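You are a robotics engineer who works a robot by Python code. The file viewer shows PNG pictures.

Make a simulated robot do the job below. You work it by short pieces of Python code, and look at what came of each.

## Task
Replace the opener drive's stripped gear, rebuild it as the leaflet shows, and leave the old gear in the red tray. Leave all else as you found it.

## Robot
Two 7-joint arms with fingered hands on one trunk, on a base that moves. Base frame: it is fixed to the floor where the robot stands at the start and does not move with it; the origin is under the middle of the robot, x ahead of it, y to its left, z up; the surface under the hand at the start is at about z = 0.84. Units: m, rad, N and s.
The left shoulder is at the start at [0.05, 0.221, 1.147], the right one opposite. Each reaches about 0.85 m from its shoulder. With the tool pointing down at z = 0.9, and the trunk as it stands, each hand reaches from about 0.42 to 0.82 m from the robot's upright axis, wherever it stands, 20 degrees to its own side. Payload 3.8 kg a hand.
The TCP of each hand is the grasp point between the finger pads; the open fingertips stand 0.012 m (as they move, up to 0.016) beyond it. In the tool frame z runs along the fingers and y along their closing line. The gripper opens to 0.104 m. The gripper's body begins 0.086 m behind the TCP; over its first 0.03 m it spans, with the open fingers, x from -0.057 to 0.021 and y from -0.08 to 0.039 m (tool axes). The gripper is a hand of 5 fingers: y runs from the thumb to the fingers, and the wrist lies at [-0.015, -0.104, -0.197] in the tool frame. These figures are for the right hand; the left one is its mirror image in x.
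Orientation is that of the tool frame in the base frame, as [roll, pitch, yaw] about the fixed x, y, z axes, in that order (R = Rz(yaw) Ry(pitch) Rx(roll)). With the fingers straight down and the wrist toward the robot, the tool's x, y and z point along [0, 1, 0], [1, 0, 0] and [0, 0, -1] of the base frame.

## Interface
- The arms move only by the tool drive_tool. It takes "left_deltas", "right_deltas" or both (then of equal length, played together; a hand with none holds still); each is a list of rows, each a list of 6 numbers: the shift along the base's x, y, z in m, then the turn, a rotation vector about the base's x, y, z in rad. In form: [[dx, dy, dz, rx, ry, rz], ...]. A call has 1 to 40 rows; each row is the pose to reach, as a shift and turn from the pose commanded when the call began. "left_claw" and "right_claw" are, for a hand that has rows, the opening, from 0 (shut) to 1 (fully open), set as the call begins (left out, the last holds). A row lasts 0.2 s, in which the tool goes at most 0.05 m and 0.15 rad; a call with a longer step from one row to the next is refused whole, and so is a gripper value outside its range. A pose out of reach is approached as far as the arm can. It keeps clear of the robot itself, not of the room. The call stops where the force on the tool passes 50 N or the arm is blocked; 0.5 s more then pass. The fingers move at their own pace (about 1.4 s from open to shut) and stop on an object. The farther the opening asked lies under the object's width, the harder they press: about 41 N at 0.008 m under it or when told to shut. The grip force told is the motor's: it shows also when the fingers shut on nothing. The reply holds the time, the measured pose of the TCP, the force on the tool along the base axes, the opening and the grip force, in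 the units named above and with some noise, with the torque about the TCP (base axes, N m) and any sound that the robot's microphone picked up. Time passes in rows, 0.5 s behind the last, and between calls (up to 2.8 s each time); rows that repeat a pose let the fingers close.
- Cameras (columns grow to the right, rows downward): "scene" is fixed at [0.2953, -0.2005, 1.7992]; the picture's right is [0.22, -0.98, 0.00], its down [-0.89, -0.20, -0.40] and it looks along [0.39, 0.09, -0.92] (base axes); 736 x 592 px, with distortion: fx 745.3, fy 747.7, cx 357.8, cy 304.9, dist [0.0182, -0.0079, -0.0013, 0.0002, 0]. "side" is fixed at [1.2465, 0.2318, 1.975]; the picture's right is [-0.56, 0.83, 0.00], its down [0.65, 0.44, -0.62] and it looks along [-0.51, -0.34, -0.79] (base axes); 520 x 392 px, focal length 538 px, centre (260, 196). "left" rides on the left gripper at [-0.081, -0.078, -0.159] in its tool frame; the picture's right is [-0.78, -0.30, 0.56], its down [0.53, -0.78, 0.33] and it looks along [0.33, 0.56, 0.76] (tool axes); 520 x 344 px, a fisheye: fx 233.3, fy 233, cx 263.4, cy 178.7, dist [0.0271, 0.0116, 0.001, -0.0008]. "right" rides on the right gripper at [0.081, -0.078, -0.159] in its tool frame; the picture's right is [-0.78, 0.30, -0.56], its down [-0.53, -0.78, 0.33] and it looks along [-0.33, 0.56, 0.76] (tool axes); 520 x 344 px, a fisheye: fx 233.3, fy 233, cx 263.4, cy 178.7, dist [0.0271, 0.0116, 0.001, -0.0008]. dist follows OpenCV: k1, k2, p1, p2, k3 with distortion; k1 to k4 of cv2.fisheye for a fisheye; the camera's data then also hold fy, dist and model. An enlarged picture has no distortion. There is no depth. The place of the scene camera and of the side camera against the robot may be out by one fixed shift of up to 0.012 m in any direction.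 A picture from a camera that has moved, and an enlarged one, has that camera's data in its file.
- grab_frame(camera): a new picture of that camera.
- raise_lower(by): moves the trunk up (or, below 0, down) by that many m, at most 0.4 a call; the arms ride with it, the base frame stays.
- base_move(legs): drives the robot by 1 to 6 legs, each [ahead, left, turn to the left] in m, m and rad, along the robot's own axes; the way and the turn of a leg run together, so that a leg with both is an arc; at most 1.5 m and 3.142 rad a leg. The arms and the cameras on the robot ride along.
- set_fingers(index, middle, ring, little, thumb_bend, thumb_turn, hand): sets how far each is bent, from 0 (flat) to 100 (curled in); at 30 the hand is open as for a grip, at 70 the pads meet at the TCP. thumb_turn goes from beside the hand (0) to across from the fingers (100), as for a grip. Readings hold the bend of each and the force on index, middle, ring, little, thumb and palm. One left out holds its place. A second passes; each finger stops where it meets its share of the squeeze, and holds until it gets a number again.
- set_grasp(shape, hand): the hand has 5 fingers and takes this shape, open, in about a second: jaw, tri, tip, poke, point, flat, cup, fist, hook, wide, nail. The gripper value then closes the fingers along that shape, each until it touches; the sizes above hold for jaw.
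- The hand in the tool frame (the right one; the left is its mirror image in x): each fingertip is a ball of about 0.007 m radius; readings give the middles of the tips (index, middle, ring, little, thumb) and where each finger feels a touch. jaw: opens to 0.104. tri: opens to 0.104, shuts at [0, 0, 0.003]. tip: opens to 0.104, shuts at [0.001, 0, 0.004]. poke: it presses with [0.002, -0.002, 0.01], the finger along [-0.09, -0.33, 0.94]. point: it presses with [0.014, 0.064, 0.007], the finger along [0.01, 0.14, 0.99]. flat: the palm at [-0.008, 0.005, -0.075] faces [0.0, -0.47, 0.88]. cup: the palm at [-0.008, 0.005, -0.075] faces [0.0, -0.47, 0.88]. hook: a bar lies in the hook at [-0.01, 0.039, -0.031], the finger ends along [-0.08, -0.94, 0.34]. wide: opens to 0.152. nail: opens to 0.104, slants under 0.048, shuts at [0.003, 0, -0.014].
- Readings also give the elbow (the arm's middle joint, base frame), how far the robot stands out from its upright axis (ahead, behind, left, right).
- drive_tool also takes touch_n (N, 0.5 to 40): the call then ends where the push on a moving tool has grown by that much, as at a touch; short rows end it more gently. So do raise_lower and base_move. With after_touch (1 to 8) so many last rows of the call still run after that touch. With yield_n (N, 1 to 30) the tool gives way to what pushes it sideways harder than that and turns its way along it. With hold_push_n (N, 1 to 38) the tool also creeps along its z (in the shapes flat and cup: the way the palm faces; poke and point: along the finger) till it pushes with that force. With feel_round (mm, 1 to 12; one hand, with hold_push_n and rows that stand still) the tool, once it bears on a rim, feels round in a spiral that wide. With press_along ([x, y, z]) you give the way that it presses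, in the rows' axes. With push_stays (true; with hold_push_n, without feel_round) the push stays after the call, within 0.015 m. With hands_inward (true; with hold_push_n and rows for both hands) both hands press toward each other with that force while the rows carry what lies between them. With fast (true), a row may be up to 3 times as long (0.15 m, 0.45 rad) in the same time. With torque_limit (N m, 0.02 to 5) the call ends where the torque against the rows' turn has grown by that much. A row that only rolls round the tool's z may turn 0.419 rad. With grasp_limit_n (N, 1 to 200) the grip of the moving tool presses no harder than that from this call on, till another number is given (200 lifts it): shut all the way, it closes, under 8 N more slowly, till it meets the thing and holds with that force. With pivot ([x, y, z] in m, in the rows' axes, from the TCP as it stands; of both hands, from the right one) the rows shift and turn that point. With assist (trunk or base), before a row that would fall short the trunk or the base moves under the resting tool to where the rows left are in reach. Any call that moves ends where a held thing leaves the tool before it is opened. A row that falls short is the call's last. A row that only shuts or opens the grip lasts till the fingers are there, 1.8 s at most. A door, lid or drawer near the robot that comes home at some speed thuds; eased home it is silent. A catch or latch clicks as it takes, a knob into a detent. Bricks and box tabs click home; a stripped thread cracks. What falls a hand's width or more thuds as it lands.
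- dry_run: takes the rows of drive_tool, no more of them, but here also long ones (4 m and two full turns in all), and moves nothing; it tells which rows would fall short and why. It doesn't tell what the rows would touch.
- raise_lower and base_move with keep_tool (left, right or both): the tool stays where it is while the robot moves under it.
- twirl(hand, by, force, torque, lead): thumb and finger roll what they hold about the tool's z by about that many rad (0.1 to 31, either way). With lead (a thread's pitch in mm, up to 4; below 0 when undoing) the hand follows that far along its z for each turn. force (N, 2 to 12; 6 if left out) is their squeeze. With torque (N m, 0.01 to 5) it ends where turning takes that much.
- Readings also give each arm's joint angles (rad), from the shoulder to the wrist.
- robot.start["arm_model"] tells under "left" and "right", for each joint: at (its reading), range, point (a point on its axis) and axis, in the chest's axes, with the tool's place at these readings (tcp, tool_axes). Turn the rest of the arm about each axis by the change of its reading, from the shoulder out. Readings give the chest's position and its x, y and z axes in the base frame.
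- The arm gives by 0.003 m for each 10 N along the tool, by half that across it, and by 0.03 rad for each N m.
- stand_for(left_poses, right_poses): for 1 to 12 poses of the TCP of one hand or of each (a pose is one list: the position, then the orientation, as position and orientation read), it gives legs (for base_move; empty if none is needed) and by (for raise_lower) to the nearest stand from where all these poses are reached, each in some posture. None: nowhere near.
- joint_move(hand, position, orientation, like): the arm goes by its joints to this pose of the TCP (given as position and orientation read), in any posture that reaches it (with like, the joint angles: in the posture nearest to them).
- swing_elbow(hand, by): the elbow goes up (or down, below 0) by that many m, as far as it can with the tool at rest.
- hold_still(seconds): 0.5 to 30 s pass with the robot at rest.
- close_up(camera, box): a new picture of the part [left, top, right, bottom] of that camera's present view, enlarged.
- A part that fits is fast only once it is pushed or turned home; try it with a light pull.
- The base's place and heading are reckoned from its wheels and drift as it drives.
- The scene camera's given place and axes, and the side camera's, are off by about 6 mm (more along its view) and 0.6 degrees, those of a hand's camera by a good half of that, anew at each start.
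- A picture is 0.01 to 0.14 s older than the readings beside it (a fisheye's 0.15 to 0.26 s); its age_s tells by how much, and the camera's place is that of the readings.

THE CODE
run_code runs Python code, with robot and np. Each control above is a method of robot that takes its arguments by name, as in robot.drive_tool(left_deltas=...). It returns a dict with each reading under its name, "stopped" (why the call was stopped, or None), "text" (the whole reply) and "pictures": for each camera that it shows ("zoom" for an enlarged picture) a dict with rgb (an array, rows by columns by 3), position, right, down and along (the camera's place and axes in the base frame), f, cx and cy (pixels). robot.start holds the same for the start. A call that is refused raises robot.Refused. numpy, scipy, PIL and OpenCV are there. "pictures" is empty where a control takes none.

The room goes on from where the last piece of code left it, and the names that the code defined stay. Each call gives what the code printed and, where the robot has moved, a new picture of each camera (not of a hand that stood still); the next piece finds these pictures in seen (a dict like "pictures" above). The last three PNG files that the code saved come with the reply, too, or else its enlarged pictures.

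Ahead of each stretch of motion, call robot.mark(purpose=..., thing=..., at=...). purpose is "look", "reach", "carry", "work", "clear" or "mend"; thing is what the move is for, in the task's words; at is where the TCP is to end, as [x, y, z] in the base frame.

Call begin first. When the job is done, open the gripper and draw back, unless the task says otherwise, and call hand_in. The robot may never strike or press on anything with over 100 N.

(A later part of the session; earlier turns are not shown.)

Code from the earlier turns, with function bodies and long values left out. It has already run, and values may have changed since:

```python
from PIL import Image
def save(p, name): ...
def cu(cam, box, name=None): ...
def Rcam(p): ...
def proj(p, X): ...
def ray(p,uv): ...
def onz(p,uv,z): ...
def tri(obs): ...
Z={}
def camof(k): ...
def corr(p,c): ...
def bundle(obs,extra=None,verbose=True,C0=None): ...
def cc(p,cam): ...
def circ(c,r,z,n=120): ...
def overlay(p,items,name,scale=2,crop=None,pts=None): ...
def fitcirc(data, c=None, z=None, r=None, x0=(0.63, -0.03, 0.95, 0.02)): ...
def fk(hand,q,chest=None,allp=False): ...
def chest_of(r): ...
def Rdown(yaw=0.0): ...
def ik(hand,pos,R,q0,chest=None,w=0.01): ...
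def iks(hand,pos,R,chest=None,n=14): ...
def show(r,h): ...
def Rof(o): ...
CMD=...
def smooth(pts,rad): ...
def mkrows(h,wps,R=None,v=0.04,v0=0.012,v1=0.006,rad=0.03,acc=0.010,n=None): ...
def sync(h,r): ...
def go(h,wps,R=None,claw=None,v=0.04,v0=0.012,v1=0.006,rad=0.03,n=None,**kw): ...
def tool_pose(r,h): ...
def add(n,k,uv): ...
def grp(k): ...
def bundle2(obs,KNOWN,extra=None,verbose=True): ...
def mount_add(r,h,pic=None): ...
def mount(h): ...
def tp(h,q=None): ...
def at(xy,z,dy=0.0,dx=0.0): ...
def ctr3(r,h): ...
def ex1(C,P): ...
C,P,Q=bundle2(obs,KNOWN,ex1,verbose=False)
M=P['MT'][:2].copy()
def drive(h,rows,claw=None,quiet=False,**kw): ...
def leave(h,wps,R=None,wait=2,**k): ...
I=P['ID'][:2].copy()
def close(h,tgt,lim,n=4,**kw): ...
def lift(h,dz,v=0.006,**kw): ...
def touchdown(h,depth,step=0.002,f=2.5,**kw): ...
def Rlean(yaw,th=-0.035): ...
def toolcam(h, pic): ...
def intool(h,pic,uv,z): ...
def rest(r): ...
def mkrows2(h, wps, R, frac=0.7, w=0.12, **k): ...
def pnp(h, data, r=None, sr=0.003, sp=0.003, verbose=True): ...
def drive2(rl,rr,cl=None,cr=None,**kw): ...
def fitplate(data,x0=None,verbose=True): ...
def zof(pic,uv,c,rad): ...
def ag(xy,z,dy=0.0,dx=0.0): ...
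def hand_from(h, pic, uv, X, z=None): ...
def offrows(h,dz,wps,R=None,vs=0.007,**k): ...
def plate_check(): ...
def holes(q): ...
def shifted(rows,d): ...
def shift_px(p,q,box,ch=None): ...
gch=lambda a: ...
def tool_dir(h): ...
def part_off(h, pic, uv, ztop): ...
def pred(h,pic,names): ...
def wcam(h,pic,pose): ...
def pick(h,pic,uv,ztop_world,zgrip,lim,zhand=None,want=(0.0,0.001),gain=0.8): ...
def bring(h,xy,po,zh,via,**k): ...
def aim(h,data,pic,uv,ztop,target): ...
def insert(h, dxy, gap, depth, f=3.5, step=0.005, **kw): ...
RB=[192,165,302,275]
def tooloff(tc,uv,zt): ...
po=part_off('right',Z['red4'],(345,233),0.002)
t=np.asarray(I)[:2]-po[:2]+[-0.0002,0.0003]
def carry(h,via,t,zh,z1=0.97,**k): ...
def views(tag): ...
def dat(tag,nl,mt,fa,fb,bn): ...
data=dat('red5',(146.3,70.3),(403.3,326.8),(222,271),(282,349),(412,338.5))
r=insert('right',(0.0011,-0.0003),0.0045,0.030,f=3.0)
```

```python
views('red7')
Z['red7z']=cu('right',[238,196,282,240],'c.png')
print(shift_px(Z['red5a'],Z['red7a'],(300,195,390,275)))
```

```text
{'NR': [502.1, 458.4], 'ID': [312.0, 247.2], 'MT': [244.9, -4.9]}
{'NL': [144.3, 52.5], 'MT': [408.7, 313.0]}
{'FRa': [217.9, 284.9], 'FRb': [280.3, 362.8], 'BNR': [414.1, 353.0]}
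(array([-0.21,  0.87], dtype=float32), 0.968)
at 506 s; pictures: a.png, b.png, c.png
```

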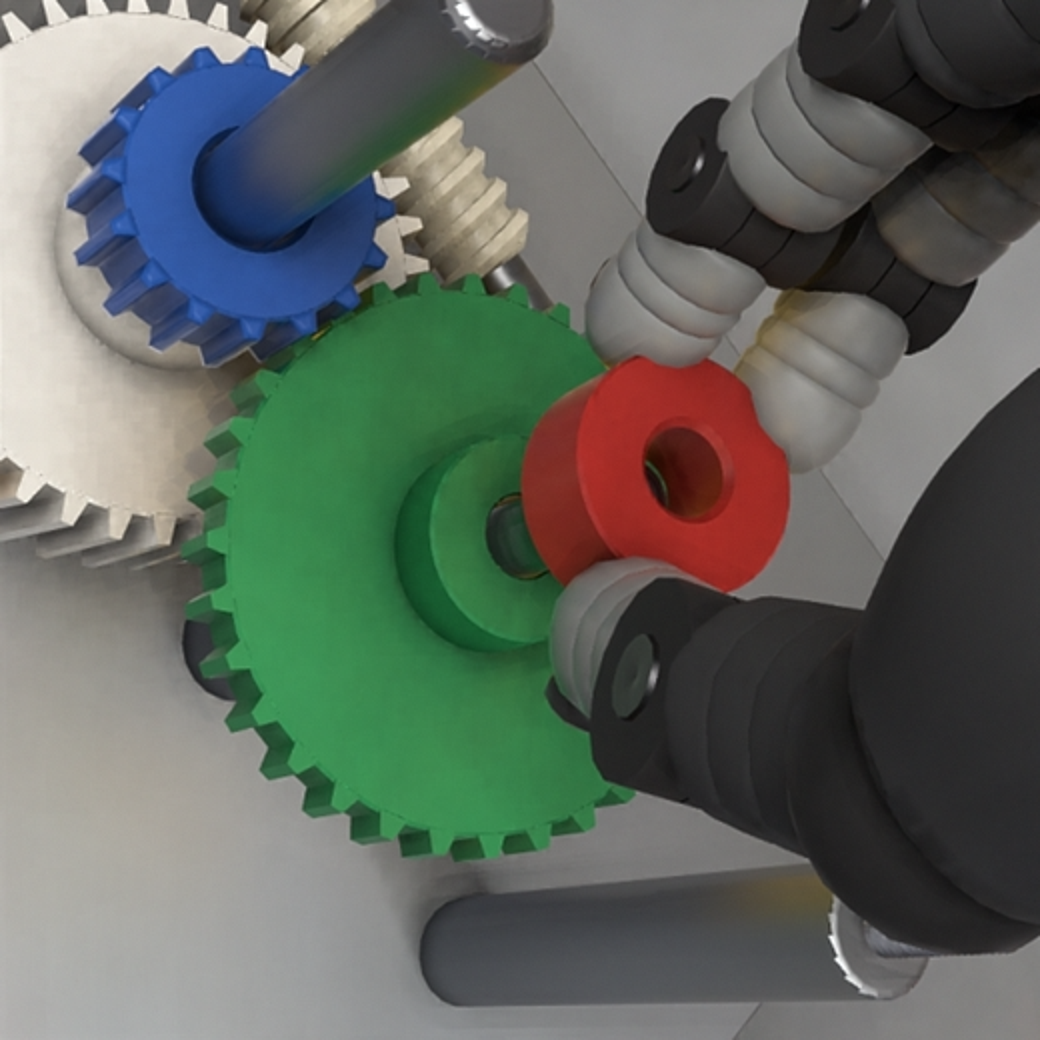

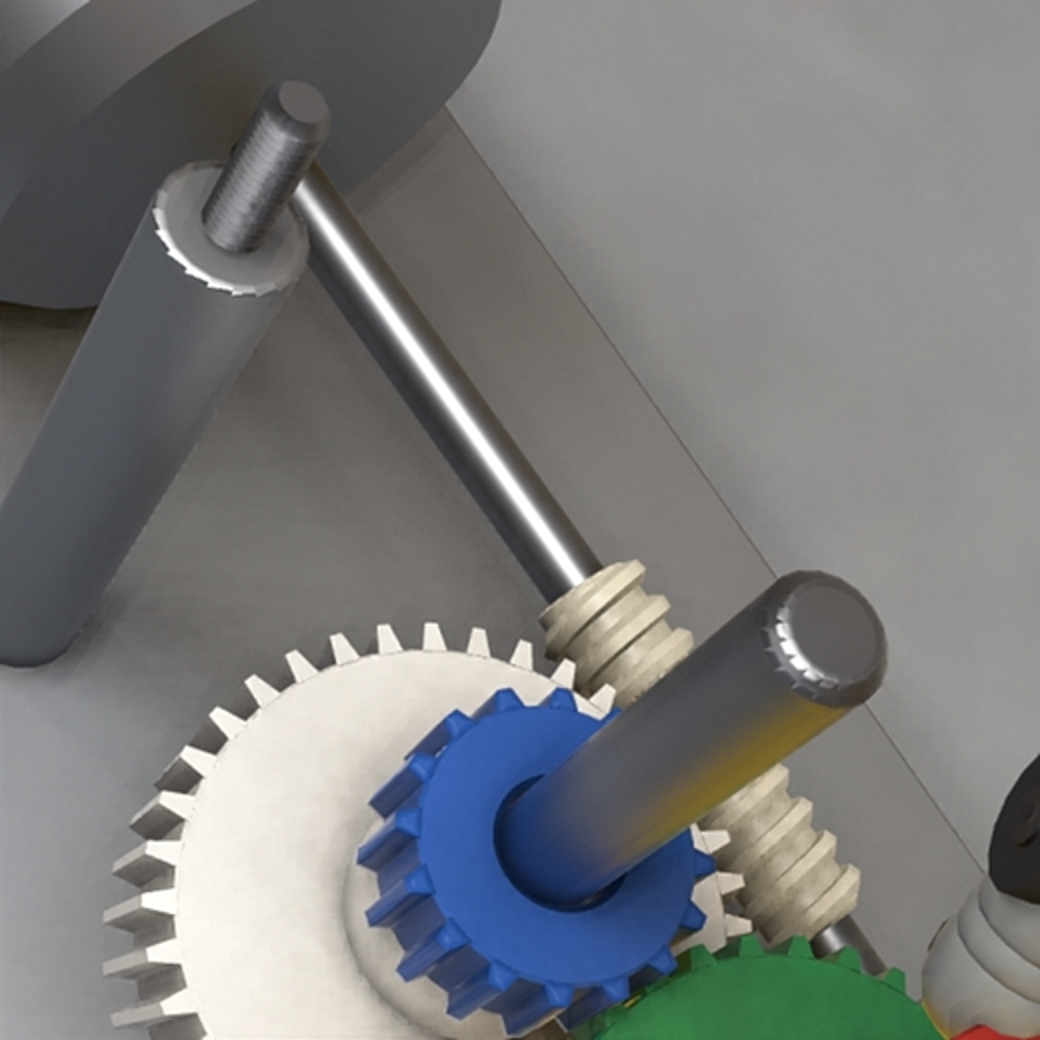

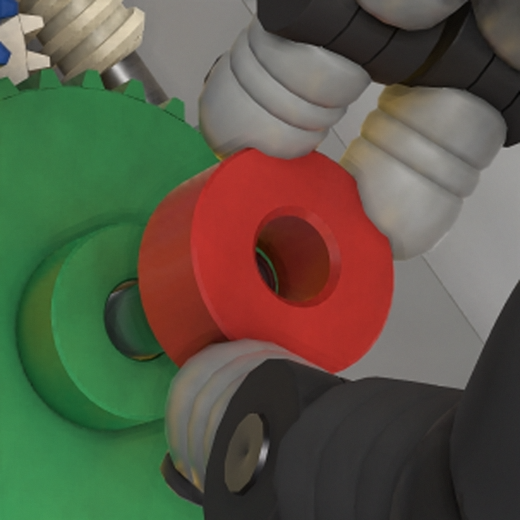

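```python
save(Z['red7c'],'c.png')
print(shift_px(Z['red5c'],Z['red7c'],(200,190,440,380)))
s,_=shift_px(Z['red5c'],Z['red7c'],(200,190,440,380))
data=[(Z['red7b'],P['NL'],(150.8,50.8)),(Z['red7b'],P['MT'],(416.3,314.3))]
im=Image.fromarray(np.asarray(Z['red7z']['rgb']).astype(np.uint8)).crop((220,180,380,340)).resize((960,960),Image.BICUBIC); im.save('a.png')
```

```text
(array([2.25, 6.99], dtype=float32), 0.981)
at 506 s; pictures: c.png, a.png
```

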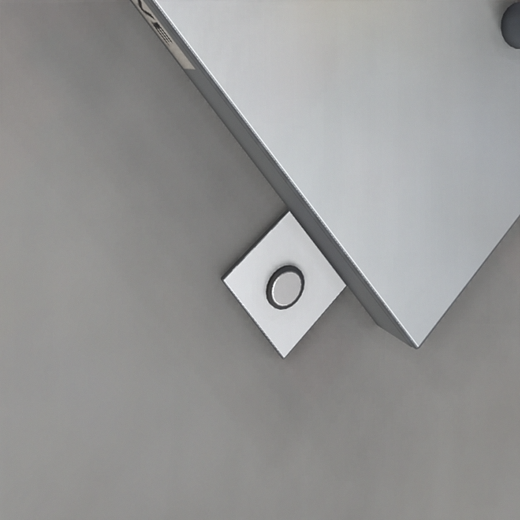

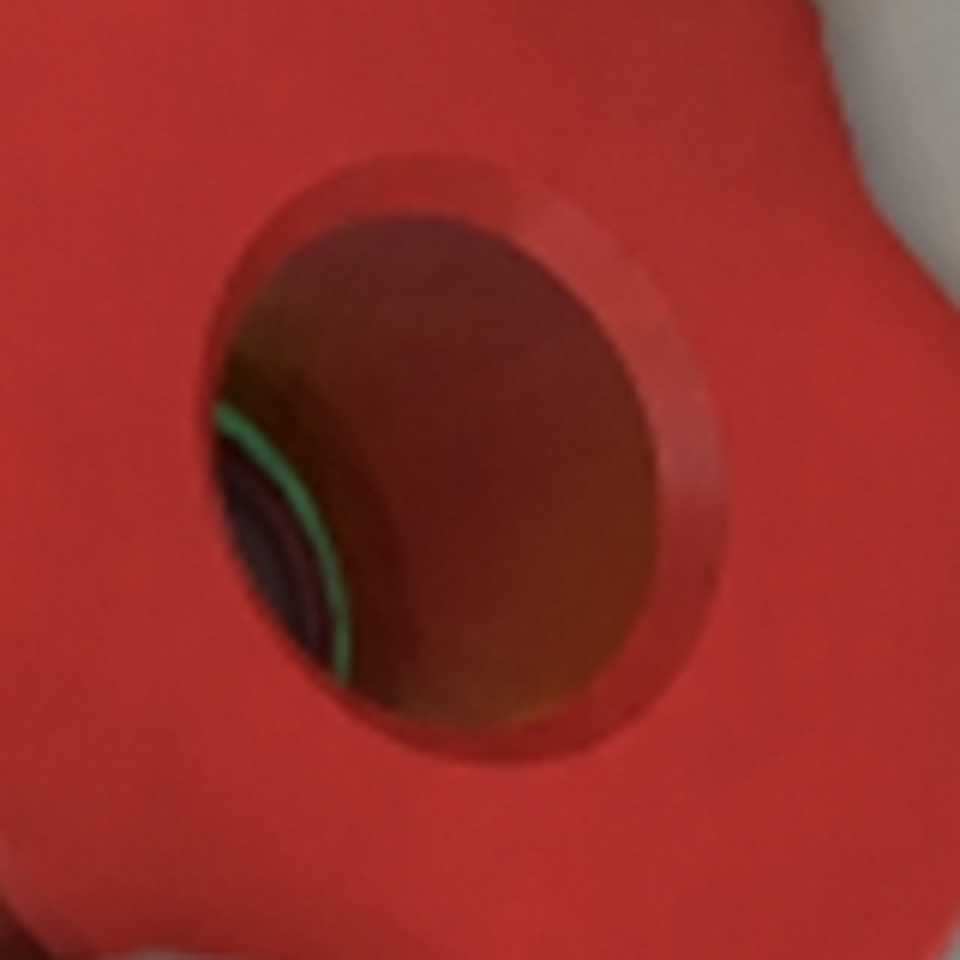

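```python
data=dat('red7',(150.8,50.8),(416.3,314.3),(223,278),(283.5,359),(417.5,348.5))
d,pp=aim('right',data,Z['red7a'],(343.8,234.8),0.0018,I)
pose=pnp('right',data,sp=0.0012,verbose=False)
w=wcam('right',Z['red7z'],pose)
top=onz(w,(297.3,256.6),pose[0][2]-0.0018); print(top)
overlay(w,[circ(top,0.0046,top[2]-0.0006),circ(top,0.0046,top[2]-0.0109),circ(I,0.003,0.9681),circ(I,0.004,0.9671),circ(I,0.004,0.9468)],'a.png',scale=4,crop=(90,170,350,400))
```

```text
pnp pos [ 0.6294 -0.0753  0.9804] d [-0.0008  0.0006 -0.0003 -0.0044  0.0037 -0.0003] res [ 0.7  0.7 -0.7 -1.1 -0.8  2.2  0.7 -1.3 -0.1 -0.1]
part [ 0.6292 -0.0744  0.9786] correction [ 0.0005 -0.0005]
[ 0.6292 -0.0746  0.9786]
at 506 s; pictures: a.png
```

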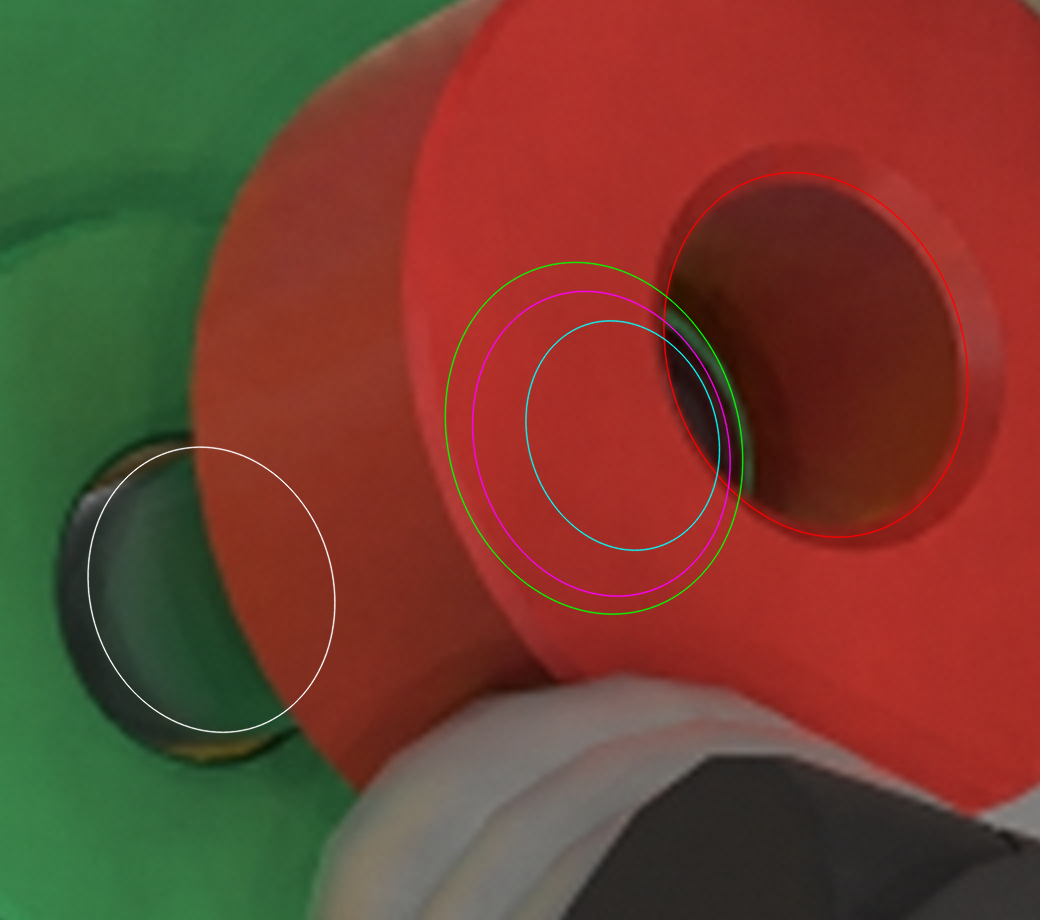

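```python
rows=[[0.0005,-0.0004,-z,0,0,0] for z in (0.0005,0.002,0.005,0.009,0.013,0.016,0.018,0.020,0.022,0.024)]
r=drive('right',rows,touch_n=3.5)
print(tp('right')[0])
Z['red8']=cu('right',RB,'a.png'); Z['sd16']=cu('side',[275,215,362,280],'b.png')
```

```text
stopped: stopped in row 10 (right hand): the force on the tool changed by as much as was asked; the commanded pose now lies on the row's line, as far along as the tool got | t 508.3
right pos [0.6317, -0.0757, 0.961] ori [3.128, 0.005, 2.068] F [-0.9, 0.4, 1.8] T [0.0, -0.04, 0.0] w 0.0139 ff [6.3, 3.5, 0.0, 0.0, 9.4, 0.1]
  tips [[0.0091, 0.0138, 0.0041], [-0.0085, 0.0141, 0.0044], [-0.0254, -0.0042, -0.0649], [-0.0376, -0.0052, -0.0696], [-0.0008, -0.0175, 0.0026]] bend [64.0, 65.0, 100.0, 100.0, 64.0, 100.0]
  cmd [ 0.6308 -0.0762  0.961 ] q [1.248, 0.686, -0.981, 1.85, 0.972, -1.342, 0.485] touch [[0.0073, 0.0093, 0.0039], [-0.0062, 0.0088, 0.0043], None, None, [0.0003, -0.0104, 0.0026]] meanF None grip 8.7
[ 0.6303 -0.0756  0.9604]
at 508 s; pictures: scene, right, side, a.png, b.png
```

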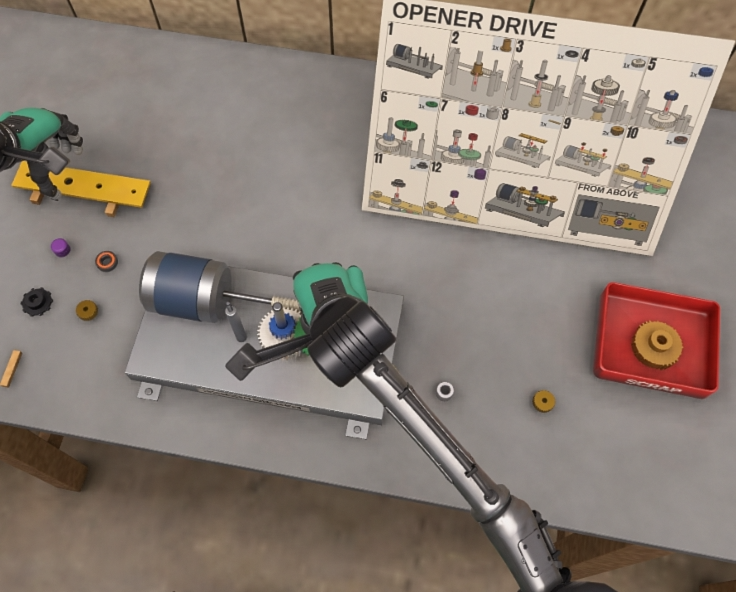

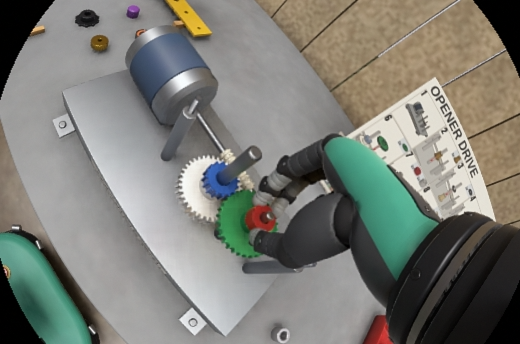

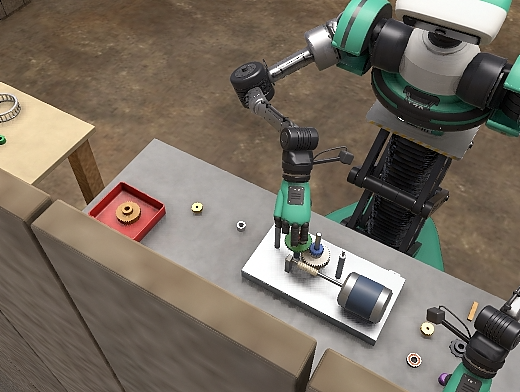

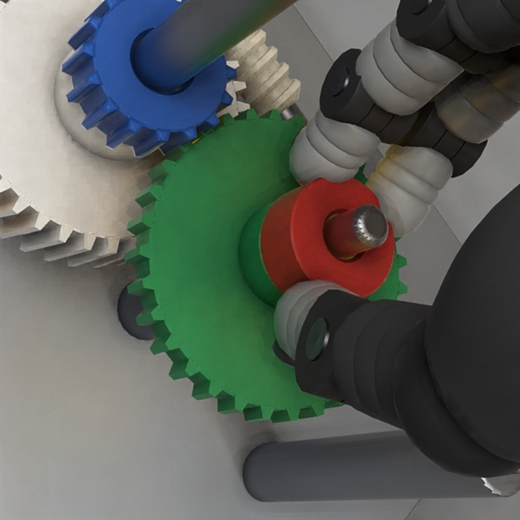

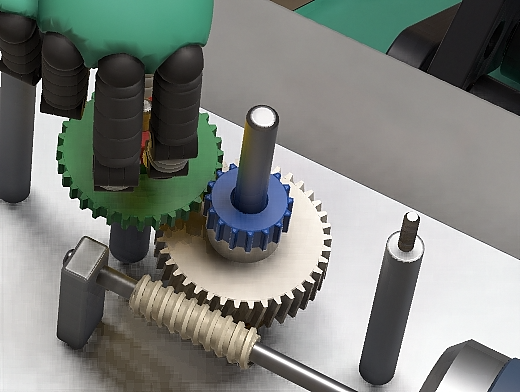

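```python
robot.mark(purpose='reach',thing='silver spacer',at=[0.621,-0.2426,0.853])
p0=CMD['right'][0].copy(); tgt=np.array([0.6212,-0.2428])
rows=leave('right',[at(p0[:2],1.012),at((0.628,-0.18),1.012),at(tgt,0.94),at(tgt,0.866)],wait=3,v=0.036,v0=0.004,v1=0.003,rad=[0.02,0.04,0.04])
print(np.round(np.array(rows)[:,:3]+p0,3).tolist())
r=drive('right',rows,claw=0.040); print(tp('right')[0])
Z['sil3']=cu('right',RB,'a.png'); Z['sc30']=cu('scene',[240,280,362,378],'b.png')
```

```text
[[0.631, -0.076, 0.961], [0.631, -0.076, 0.962], [0.631, -0.076, 0.962], [0.631, -0.076, 0.969], [0.631, -0.076, 0.987], [0.631, -0.086, 1.01], [0.63, -0.12, 1.012], [0.629, -0.154, 1.011], [0.627, -0.186, 0.999], [0.625, -0.212, 0.976], [0.622, -0.232, 0.948], [0.621, -0.242, 0.916], [0.621, -0.243, 0.89], [0.621, -0.243, 0.873], [0.621, -0.243, 0.866]]
stopped: None | t 513.1
right pos [0.6224, -0.2416, 0.8641] ori [3.13, 0.005, 2.069] F [0.0, 0.0, 0.9] T [-0.02, -0.01, 0.01] w 0.0373 ff [0.1, 0.0, 0.1, 0.0, 0.0, 0.0]
  tips [[0.0089, 0.0267, 0.0052], [-0.0094, 0.0273, 0.0041], [-0.0247, -0.0073, -0.055], [-0.0362, -0.0083, -0.0615], [0.0002, -0.0283, 0.0026]] bend [54.0, 55.0, 95.0, 96.0, 56.0, 100.0]
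  cmd [ 0.6212 -0.2428  0.866 ] q [0.916, 1.103, -0.857, 1.85, 1.159, -0.979, 0.134] touch None meanF None grip 0.1
[ 0.6218 -0.2426  0.8647]
at 513 s; pictures: scene, right, side, a.png, b.png
```

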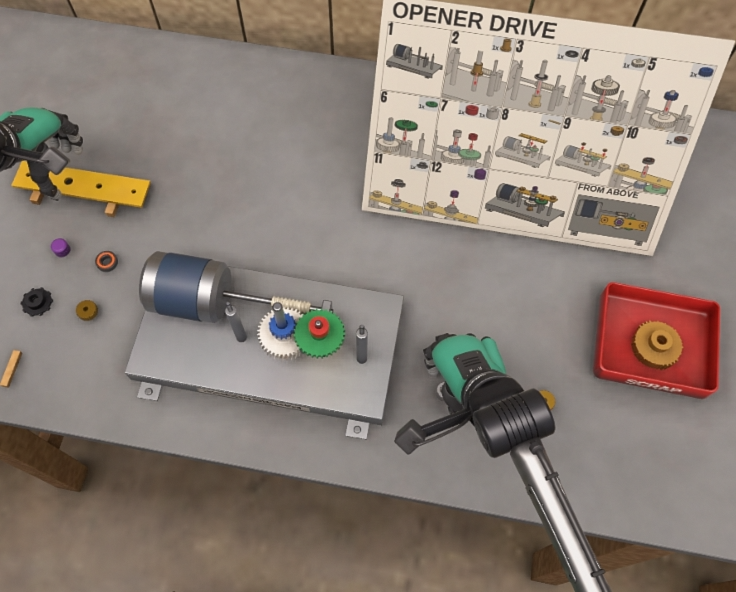

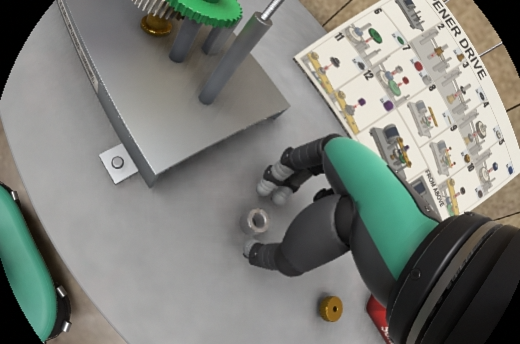

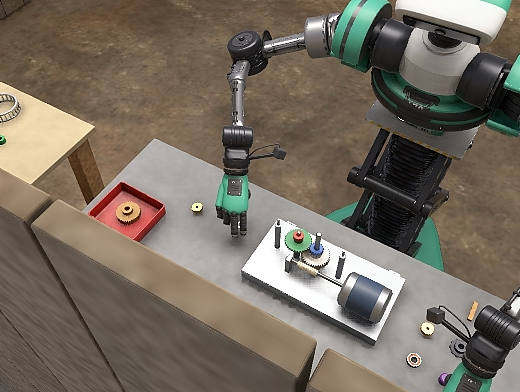

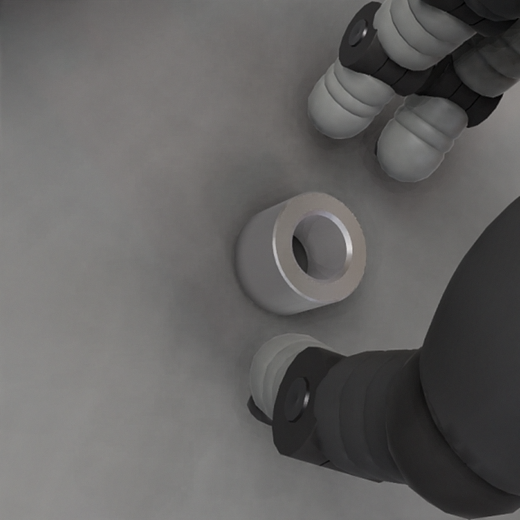

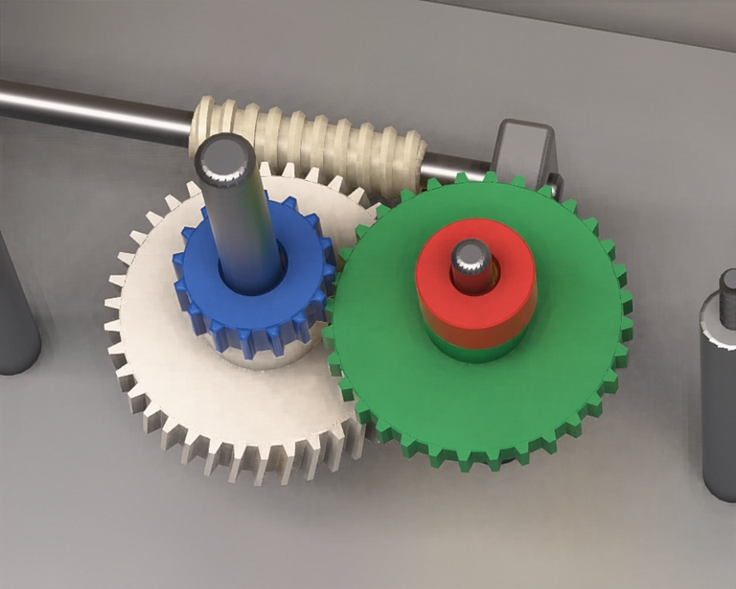

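```python
r=pick('right',Z['sil3'],(322,247),0.8545,0.8545,9,want=(0.0,0.0003))
Z['sil4']=cu('right',RB,'a.png'); save(Z['sil1'],'b.png')
```

```text
offset [ 0.0007 -0.0001 -0.0115] move [ 0.0003 -0.0002] -0.011499999999999955
stopped: None | t 515.6
right pos [0.6229, -0.2431, 0.8531] ori [3.132, 0.005, 2.069] F [0.9, 0.4, -0.4] T [-0.01, 0.02, 0.02] w 0.0146 ff [4.5, 3.7, 0.0, 0.0, 7.8, 0.1]
  tips [[0.0093, 0.0119, 0.0043], [-0.0076, 0.01, 0.004], [-0.0247, -0.0071, -0.0582], [-0.0362, -0.008, -0.0656], [-0.0001, -0.0177, 0.0031]] bend [66.0, 67.0, 97.0, 98.0, 62.0, 100.0]
  cmd [ 0.6215 -0.243   0.8545] q [0.899, 1.096, -0.866, 1.836, 1.147, -0.956, 0.129] touch [[0.0062, 0.0077, 0.0038], [-0.0051, 0.0073, 0.004], None, None, [-0.0004, -0.0114, 0.0032]] meanF [-0.02, 0.03, 0.26] grip 6.0
[ 0.6228 -0.244   0.8538] (array([ 0.0023, -0.0022]), 0.0157, array([ 0.6199, -0.2421,  0.8493]))
at 516 s; pictures: scene, right, side, a.png, b.png
```

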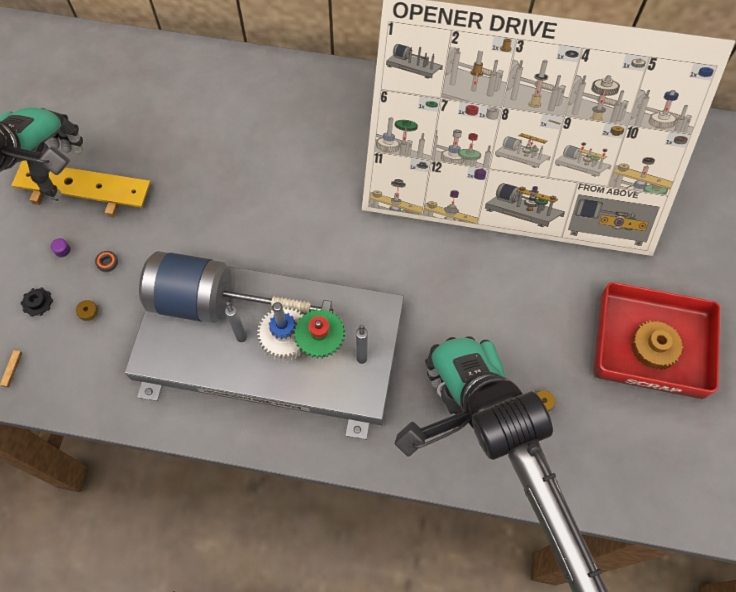

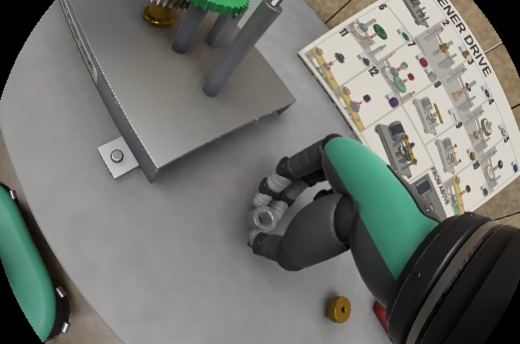

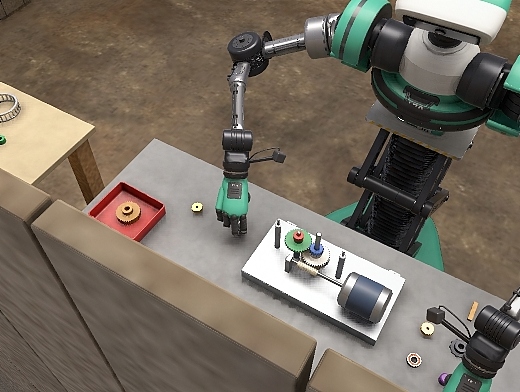

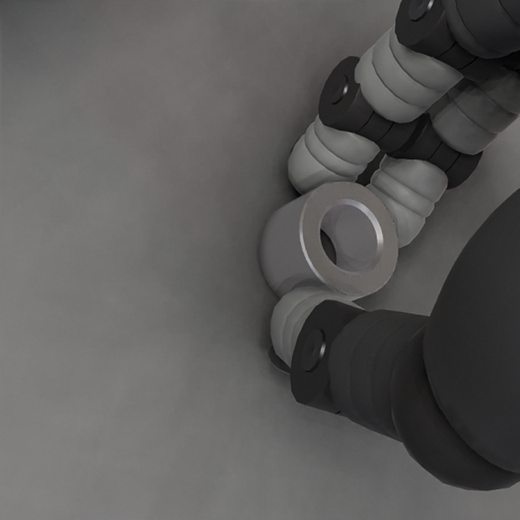

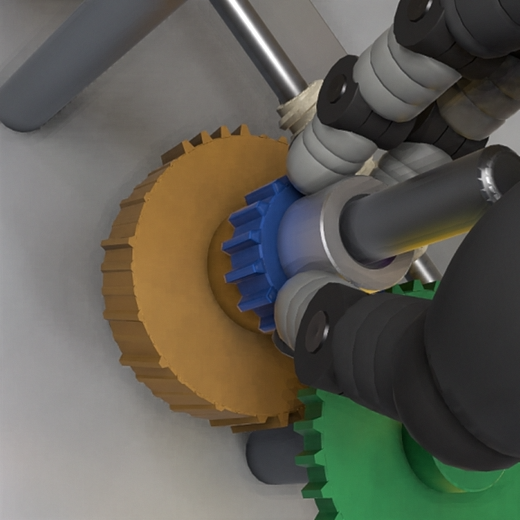

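```python
po=part_off('right',Z['sil4'],(352,235),-0.0009); print(po)
t=np.asarray(M)[:2]-po[:2]+[0.0004,0.0]
robot.mark(purpose='carry',thing='silver spacer',at=[float(t[0]),float(t[1]),0.957])
r=carry('right',[at((0.626,-0.16),1.035),at(t,1.038)],t,1.0160)
Z['sil5a']=cu('right',RB); Z['sil5b']=cu('right',[165,125,265,225]); Z['sil5c']=cu('right',[150,270,250,344],'c.png')
for k,n in (('a','a.png'),('b','b.png')): Image.fromarray(np.asarray(Z['sil5'+k]['rgb']).astype(np.uint8)).resize((1040,1040),Image.BICUBIC).save(n)
pred('right',Z['sil5a'],['NR','ID','MT']); pred('right',Z['sil5b'],['NL','MT','ID']); pred('right',Z['sil5c'],['FRa','FRb','BNR'])
```

```text
[-0.0007  0.0004  0.0009]
stopped: None | t 519.4
right pos [0.6302, -0.027, 1.015] ori [3.131, 0.006, 2.07] F [0.3, -0.4, 0.6] T [0.02, -0.05, 0.0] w 0.0142 ff [3.7, 1.8, 0.0, 0.0, 5.5, 0.0]
  tips [[0.0093, 0.0119, 0.0043], [-0.0095, 0.0112, 0.0042], [-0.0249, -0.0029, -0.0646], [-0.0377, -0.0048, -0.0703], [-0.0001, -0.0177, 0.0031]] bend [66.0, 67.0, 100.0, 100.0, 62.0, 100.0]
  cmd [ 0.6287 -0.0282  1.016 ] q [1.388, 0.527, -0.99, 1.78, 0.986, -1.466, 0.553] touch [[0.0073, 0.0078, 0.0038], [-0.0063, 0.0063, 0.0042], None, None, [-0.0006, -0.0116, 0.0027]] meanF None grip 6.1
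[ 0.6288 -0.0278  1.0155]
{'NR': [514.3, 641.3], 'ID': [347.4, 451.5], 'MT': [293.7, 257.9]}
{'NL': [225.5, 254.8], 'MT': [460.8, 497.0], 'ID': [520.3, 711.4]}
{'FRa': [234.0, 401.3], 'FRb': [291.5, 472.9], 'BNR': [416.6, 465.8]}
at 519 s; pictures: scene, right, side, c.png, a.png, b.png
```

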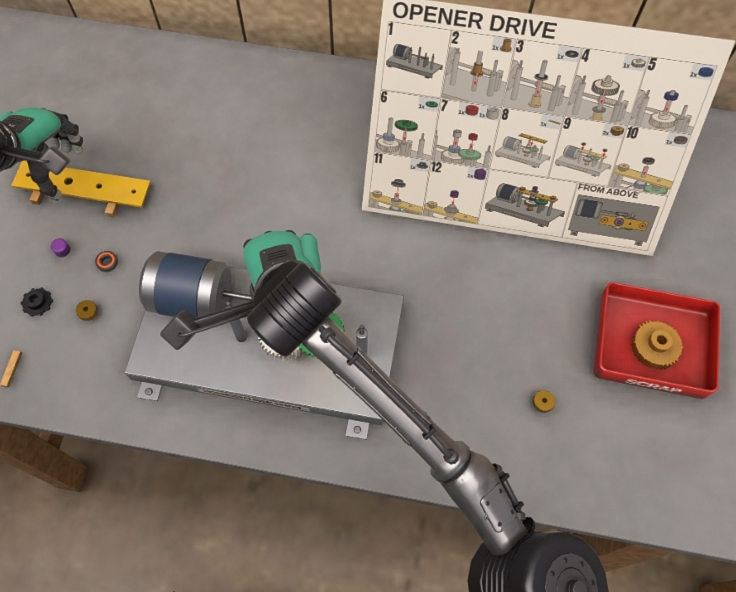

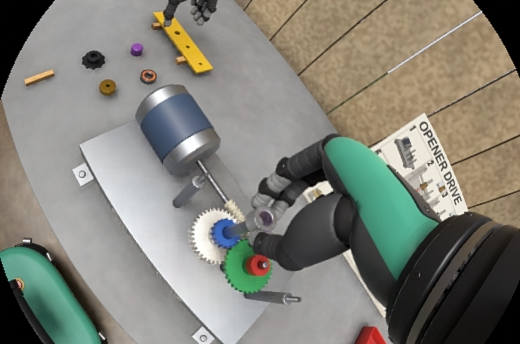

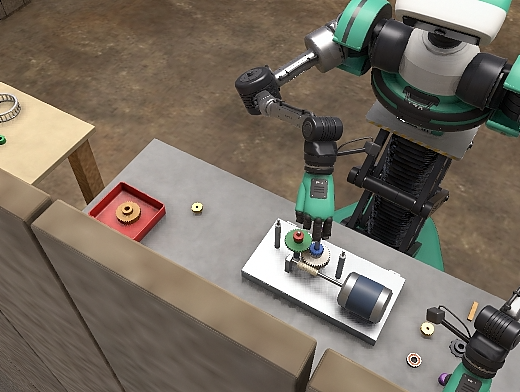

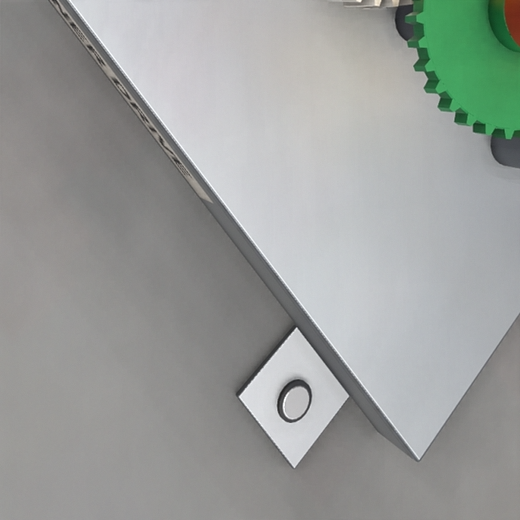

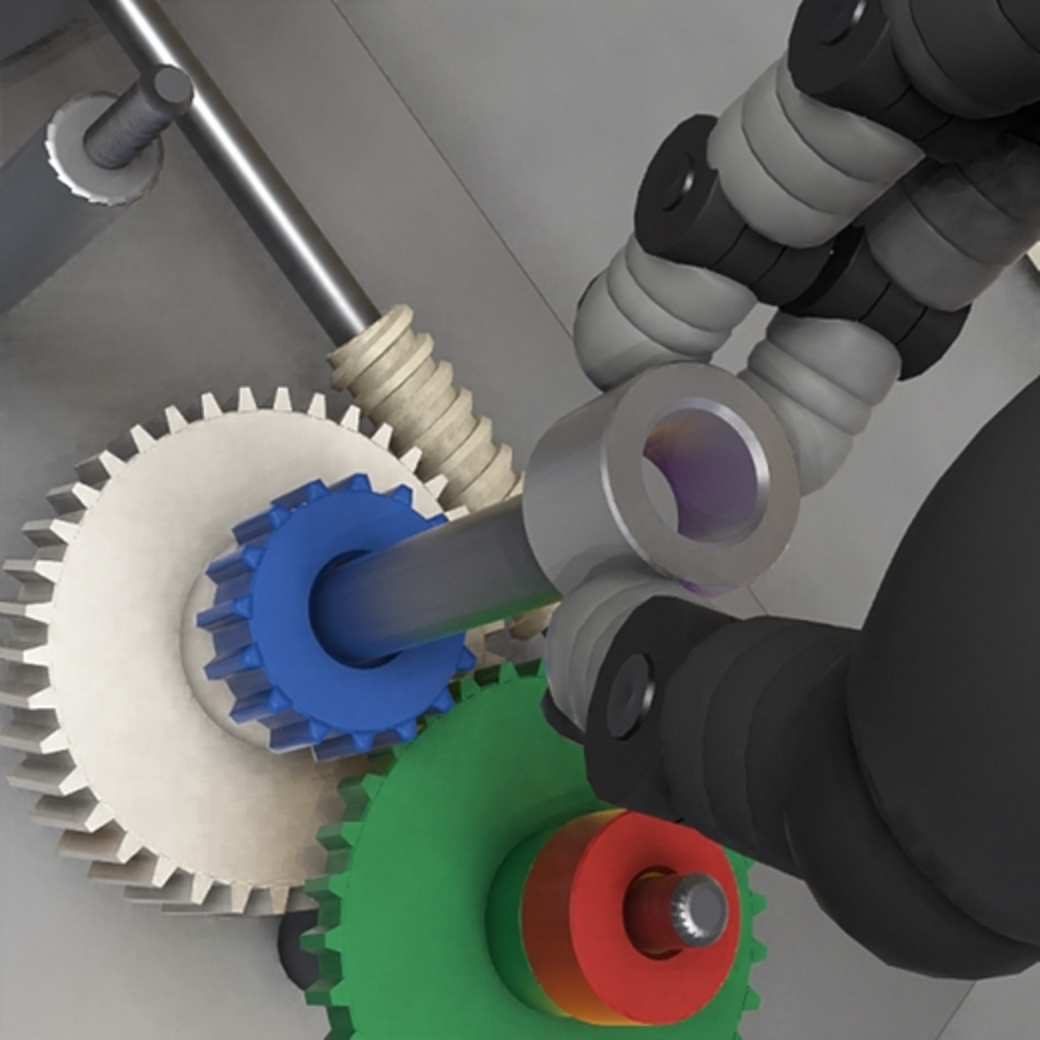

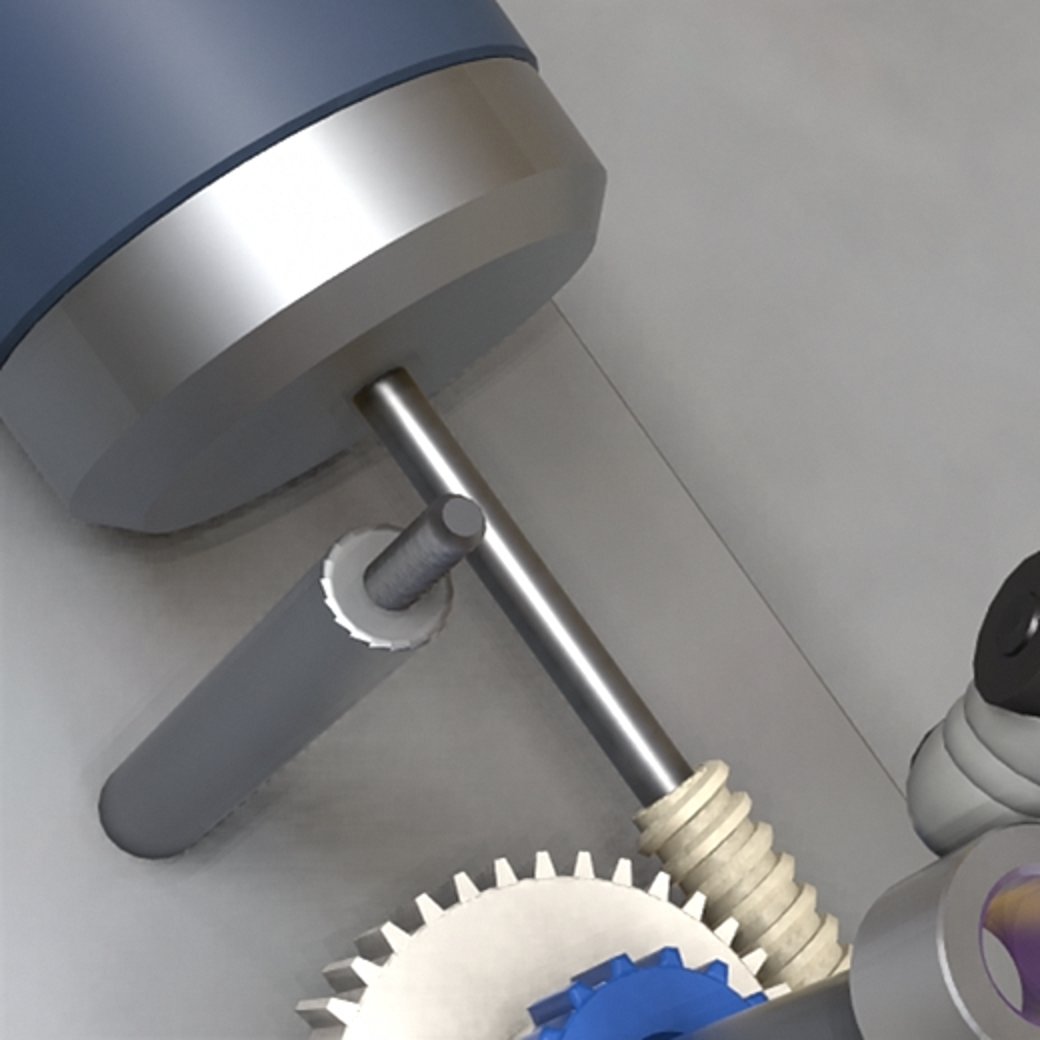

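```python
data=[(Z['sil5b'],P['NL'],(230.5,258.3)),(Z['sil5a'],P['ID'],(351.8,454.3)),(Z['sil5c'],P['FRa'],(237,395)),(Z['sil5c'],P['FRb'],(294,468)),(Z['sil5c'],P['BNR'],(419,461))]
for zt in (0.0,-0.001,-0.002): d,pp=aim('right',data,Z['sil5a'],(352.3,235.3),zt,M)
pose=pnp('right',data,sp=0.0012,verbose=False); w=wcam('right',Z['sil5a'],pose)
top=onz(w,(352.3,235.3),pose[0][2]+0.001)
overlay(w,[circ(top,0.0107,top[2]),circ(top,0.0107,top[2]-0.015),circ(M,0.006,0.9955),circ(M,0.006,0.943),circ(M,0.006,0.97)],'a.png',scale=3,crop=(120,160,420,360))
print(ctr3(r,'right'))
```

```text
pnp pos [ 0.6282 -0.0269  1.0163] d [-0.0005  0.0013  0.0003 -0.005   0.005  -0.0001] res [ 0.7 -0.2 -1.4 -1.1  0.6  1.6  0.4 -0.4 -0.4  0.3]
part [ 0.6282 -0.0269  1.0163] correction [-0.0006 -0.001 ]
pnp pos [ 0.6282 -0.0269  1.0163] d [-0.0005  0.0013  0.0003 -0.005   0.005  -0.0001] res [ 0.7 -0.2 -1.4 -1.1  0.6  1.6  0.4 -0.4 -0.4  0.3]
part [ 0.6275 -0.0267  1.0173] correction [ 0.0001 -0.0012]
pnp pos [ 0.6282 -0.0269  1.0163] d [-0.0005  0.0013  0.0003 -0.005   0.005  -0.0001] res [ 0.7 -0.2 -1.4 -1.1  0.6  1.6  0.4 -0.4 -0.4  0.3]
part [ 0.6268 -0.0264  1.0183] correction [ 0.0009 -0.0014]
(array([ 0.0004, -0.0016]), 0.0161, array([ 0.6287, -0.0274,  1.0111]))
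at 519 s; pictures: a.png
```

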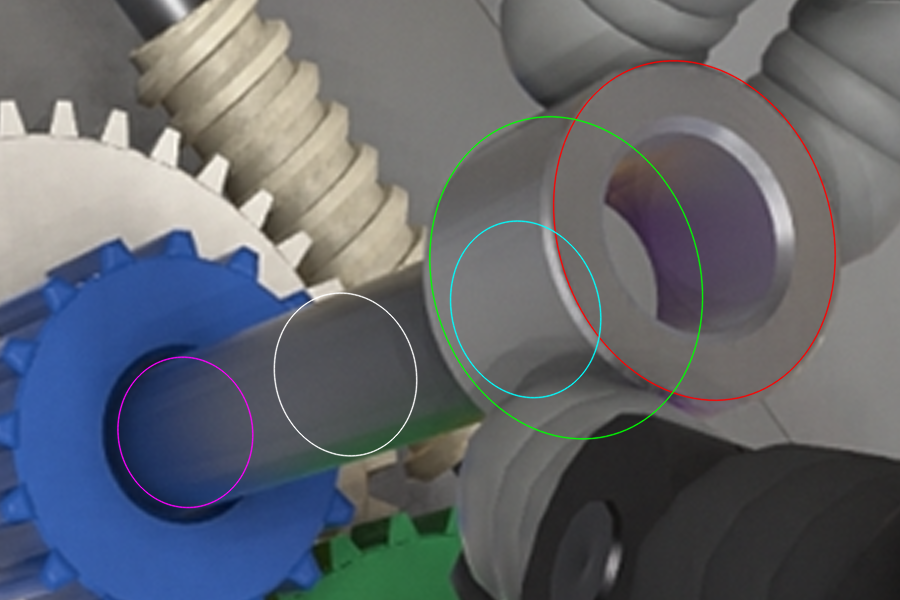

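```python
def insert2(h,dxy,gap,depth,f=3.5,step=0.005,**kw):
    zs=[0.001,0.002]; z=0.002
    while z<depth-1e-6:
        st=0.002 if z<gap+0.004 else (step if z<depth-0.012 else 0.002)
        z=min(depth,z+st); zs.append(z)
    return drive(h,[[float(dxy[0]),float(dxy[1]),-float(z),0,0,0] for z in zs],touch_n=f,**kw)
r=insert2('right',(0.0002,-0.0009),0.005,0.062,f=3.5)
print(tp('right')[0])
Z['sil6']=cu('right',RB,'a.png'); Z['sd17']=cu('side',[275,215,362,280],'b.png')
```

```text
stopped: stopped in row 19 (right hand): the force on the tool changed by as much as was asked; the commanded pose now lies on the row's line, as far along as the tool got | t 524.1
right pos [0.628, -0.0282, 0.9557] ori [3.129, 0.008, 2.068] F [-0.6, 1.0, 1.2] T [-0.01, 0.01, 0.0] w 0.0124 ff [4.9, 4.0, 0.0, 0.0, 6.5, 0.0]
  tips [[0.0083, 0.0105, 0.0044], [-0.0092, 0.0103, 0.0038], [-0.0249, -0.0029, -0.0646], [-0.0377, -0.0048, -0.0703], [-0.0011, -0.0153, 0.002]] bend [68.0, 68.0, 100.0, 100.0, 63.0, 100.0]
  cmd [ 0.6289 -0.0291  0.9557] q [1.274, 0.56, -1.033, 1.806, 0.899, -1.367, 0.56] touch [[0.0066, 0.0085, 0.0039], [-0.0079, 0.007, 0.0081], None, None, [-0.0014, -0.0119, 0.003]] meanF None grip 8.6
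[ 0.629  -0.0276  0.9552]
at 524 s; pictures: scene, right, side, a.png, b.png
```

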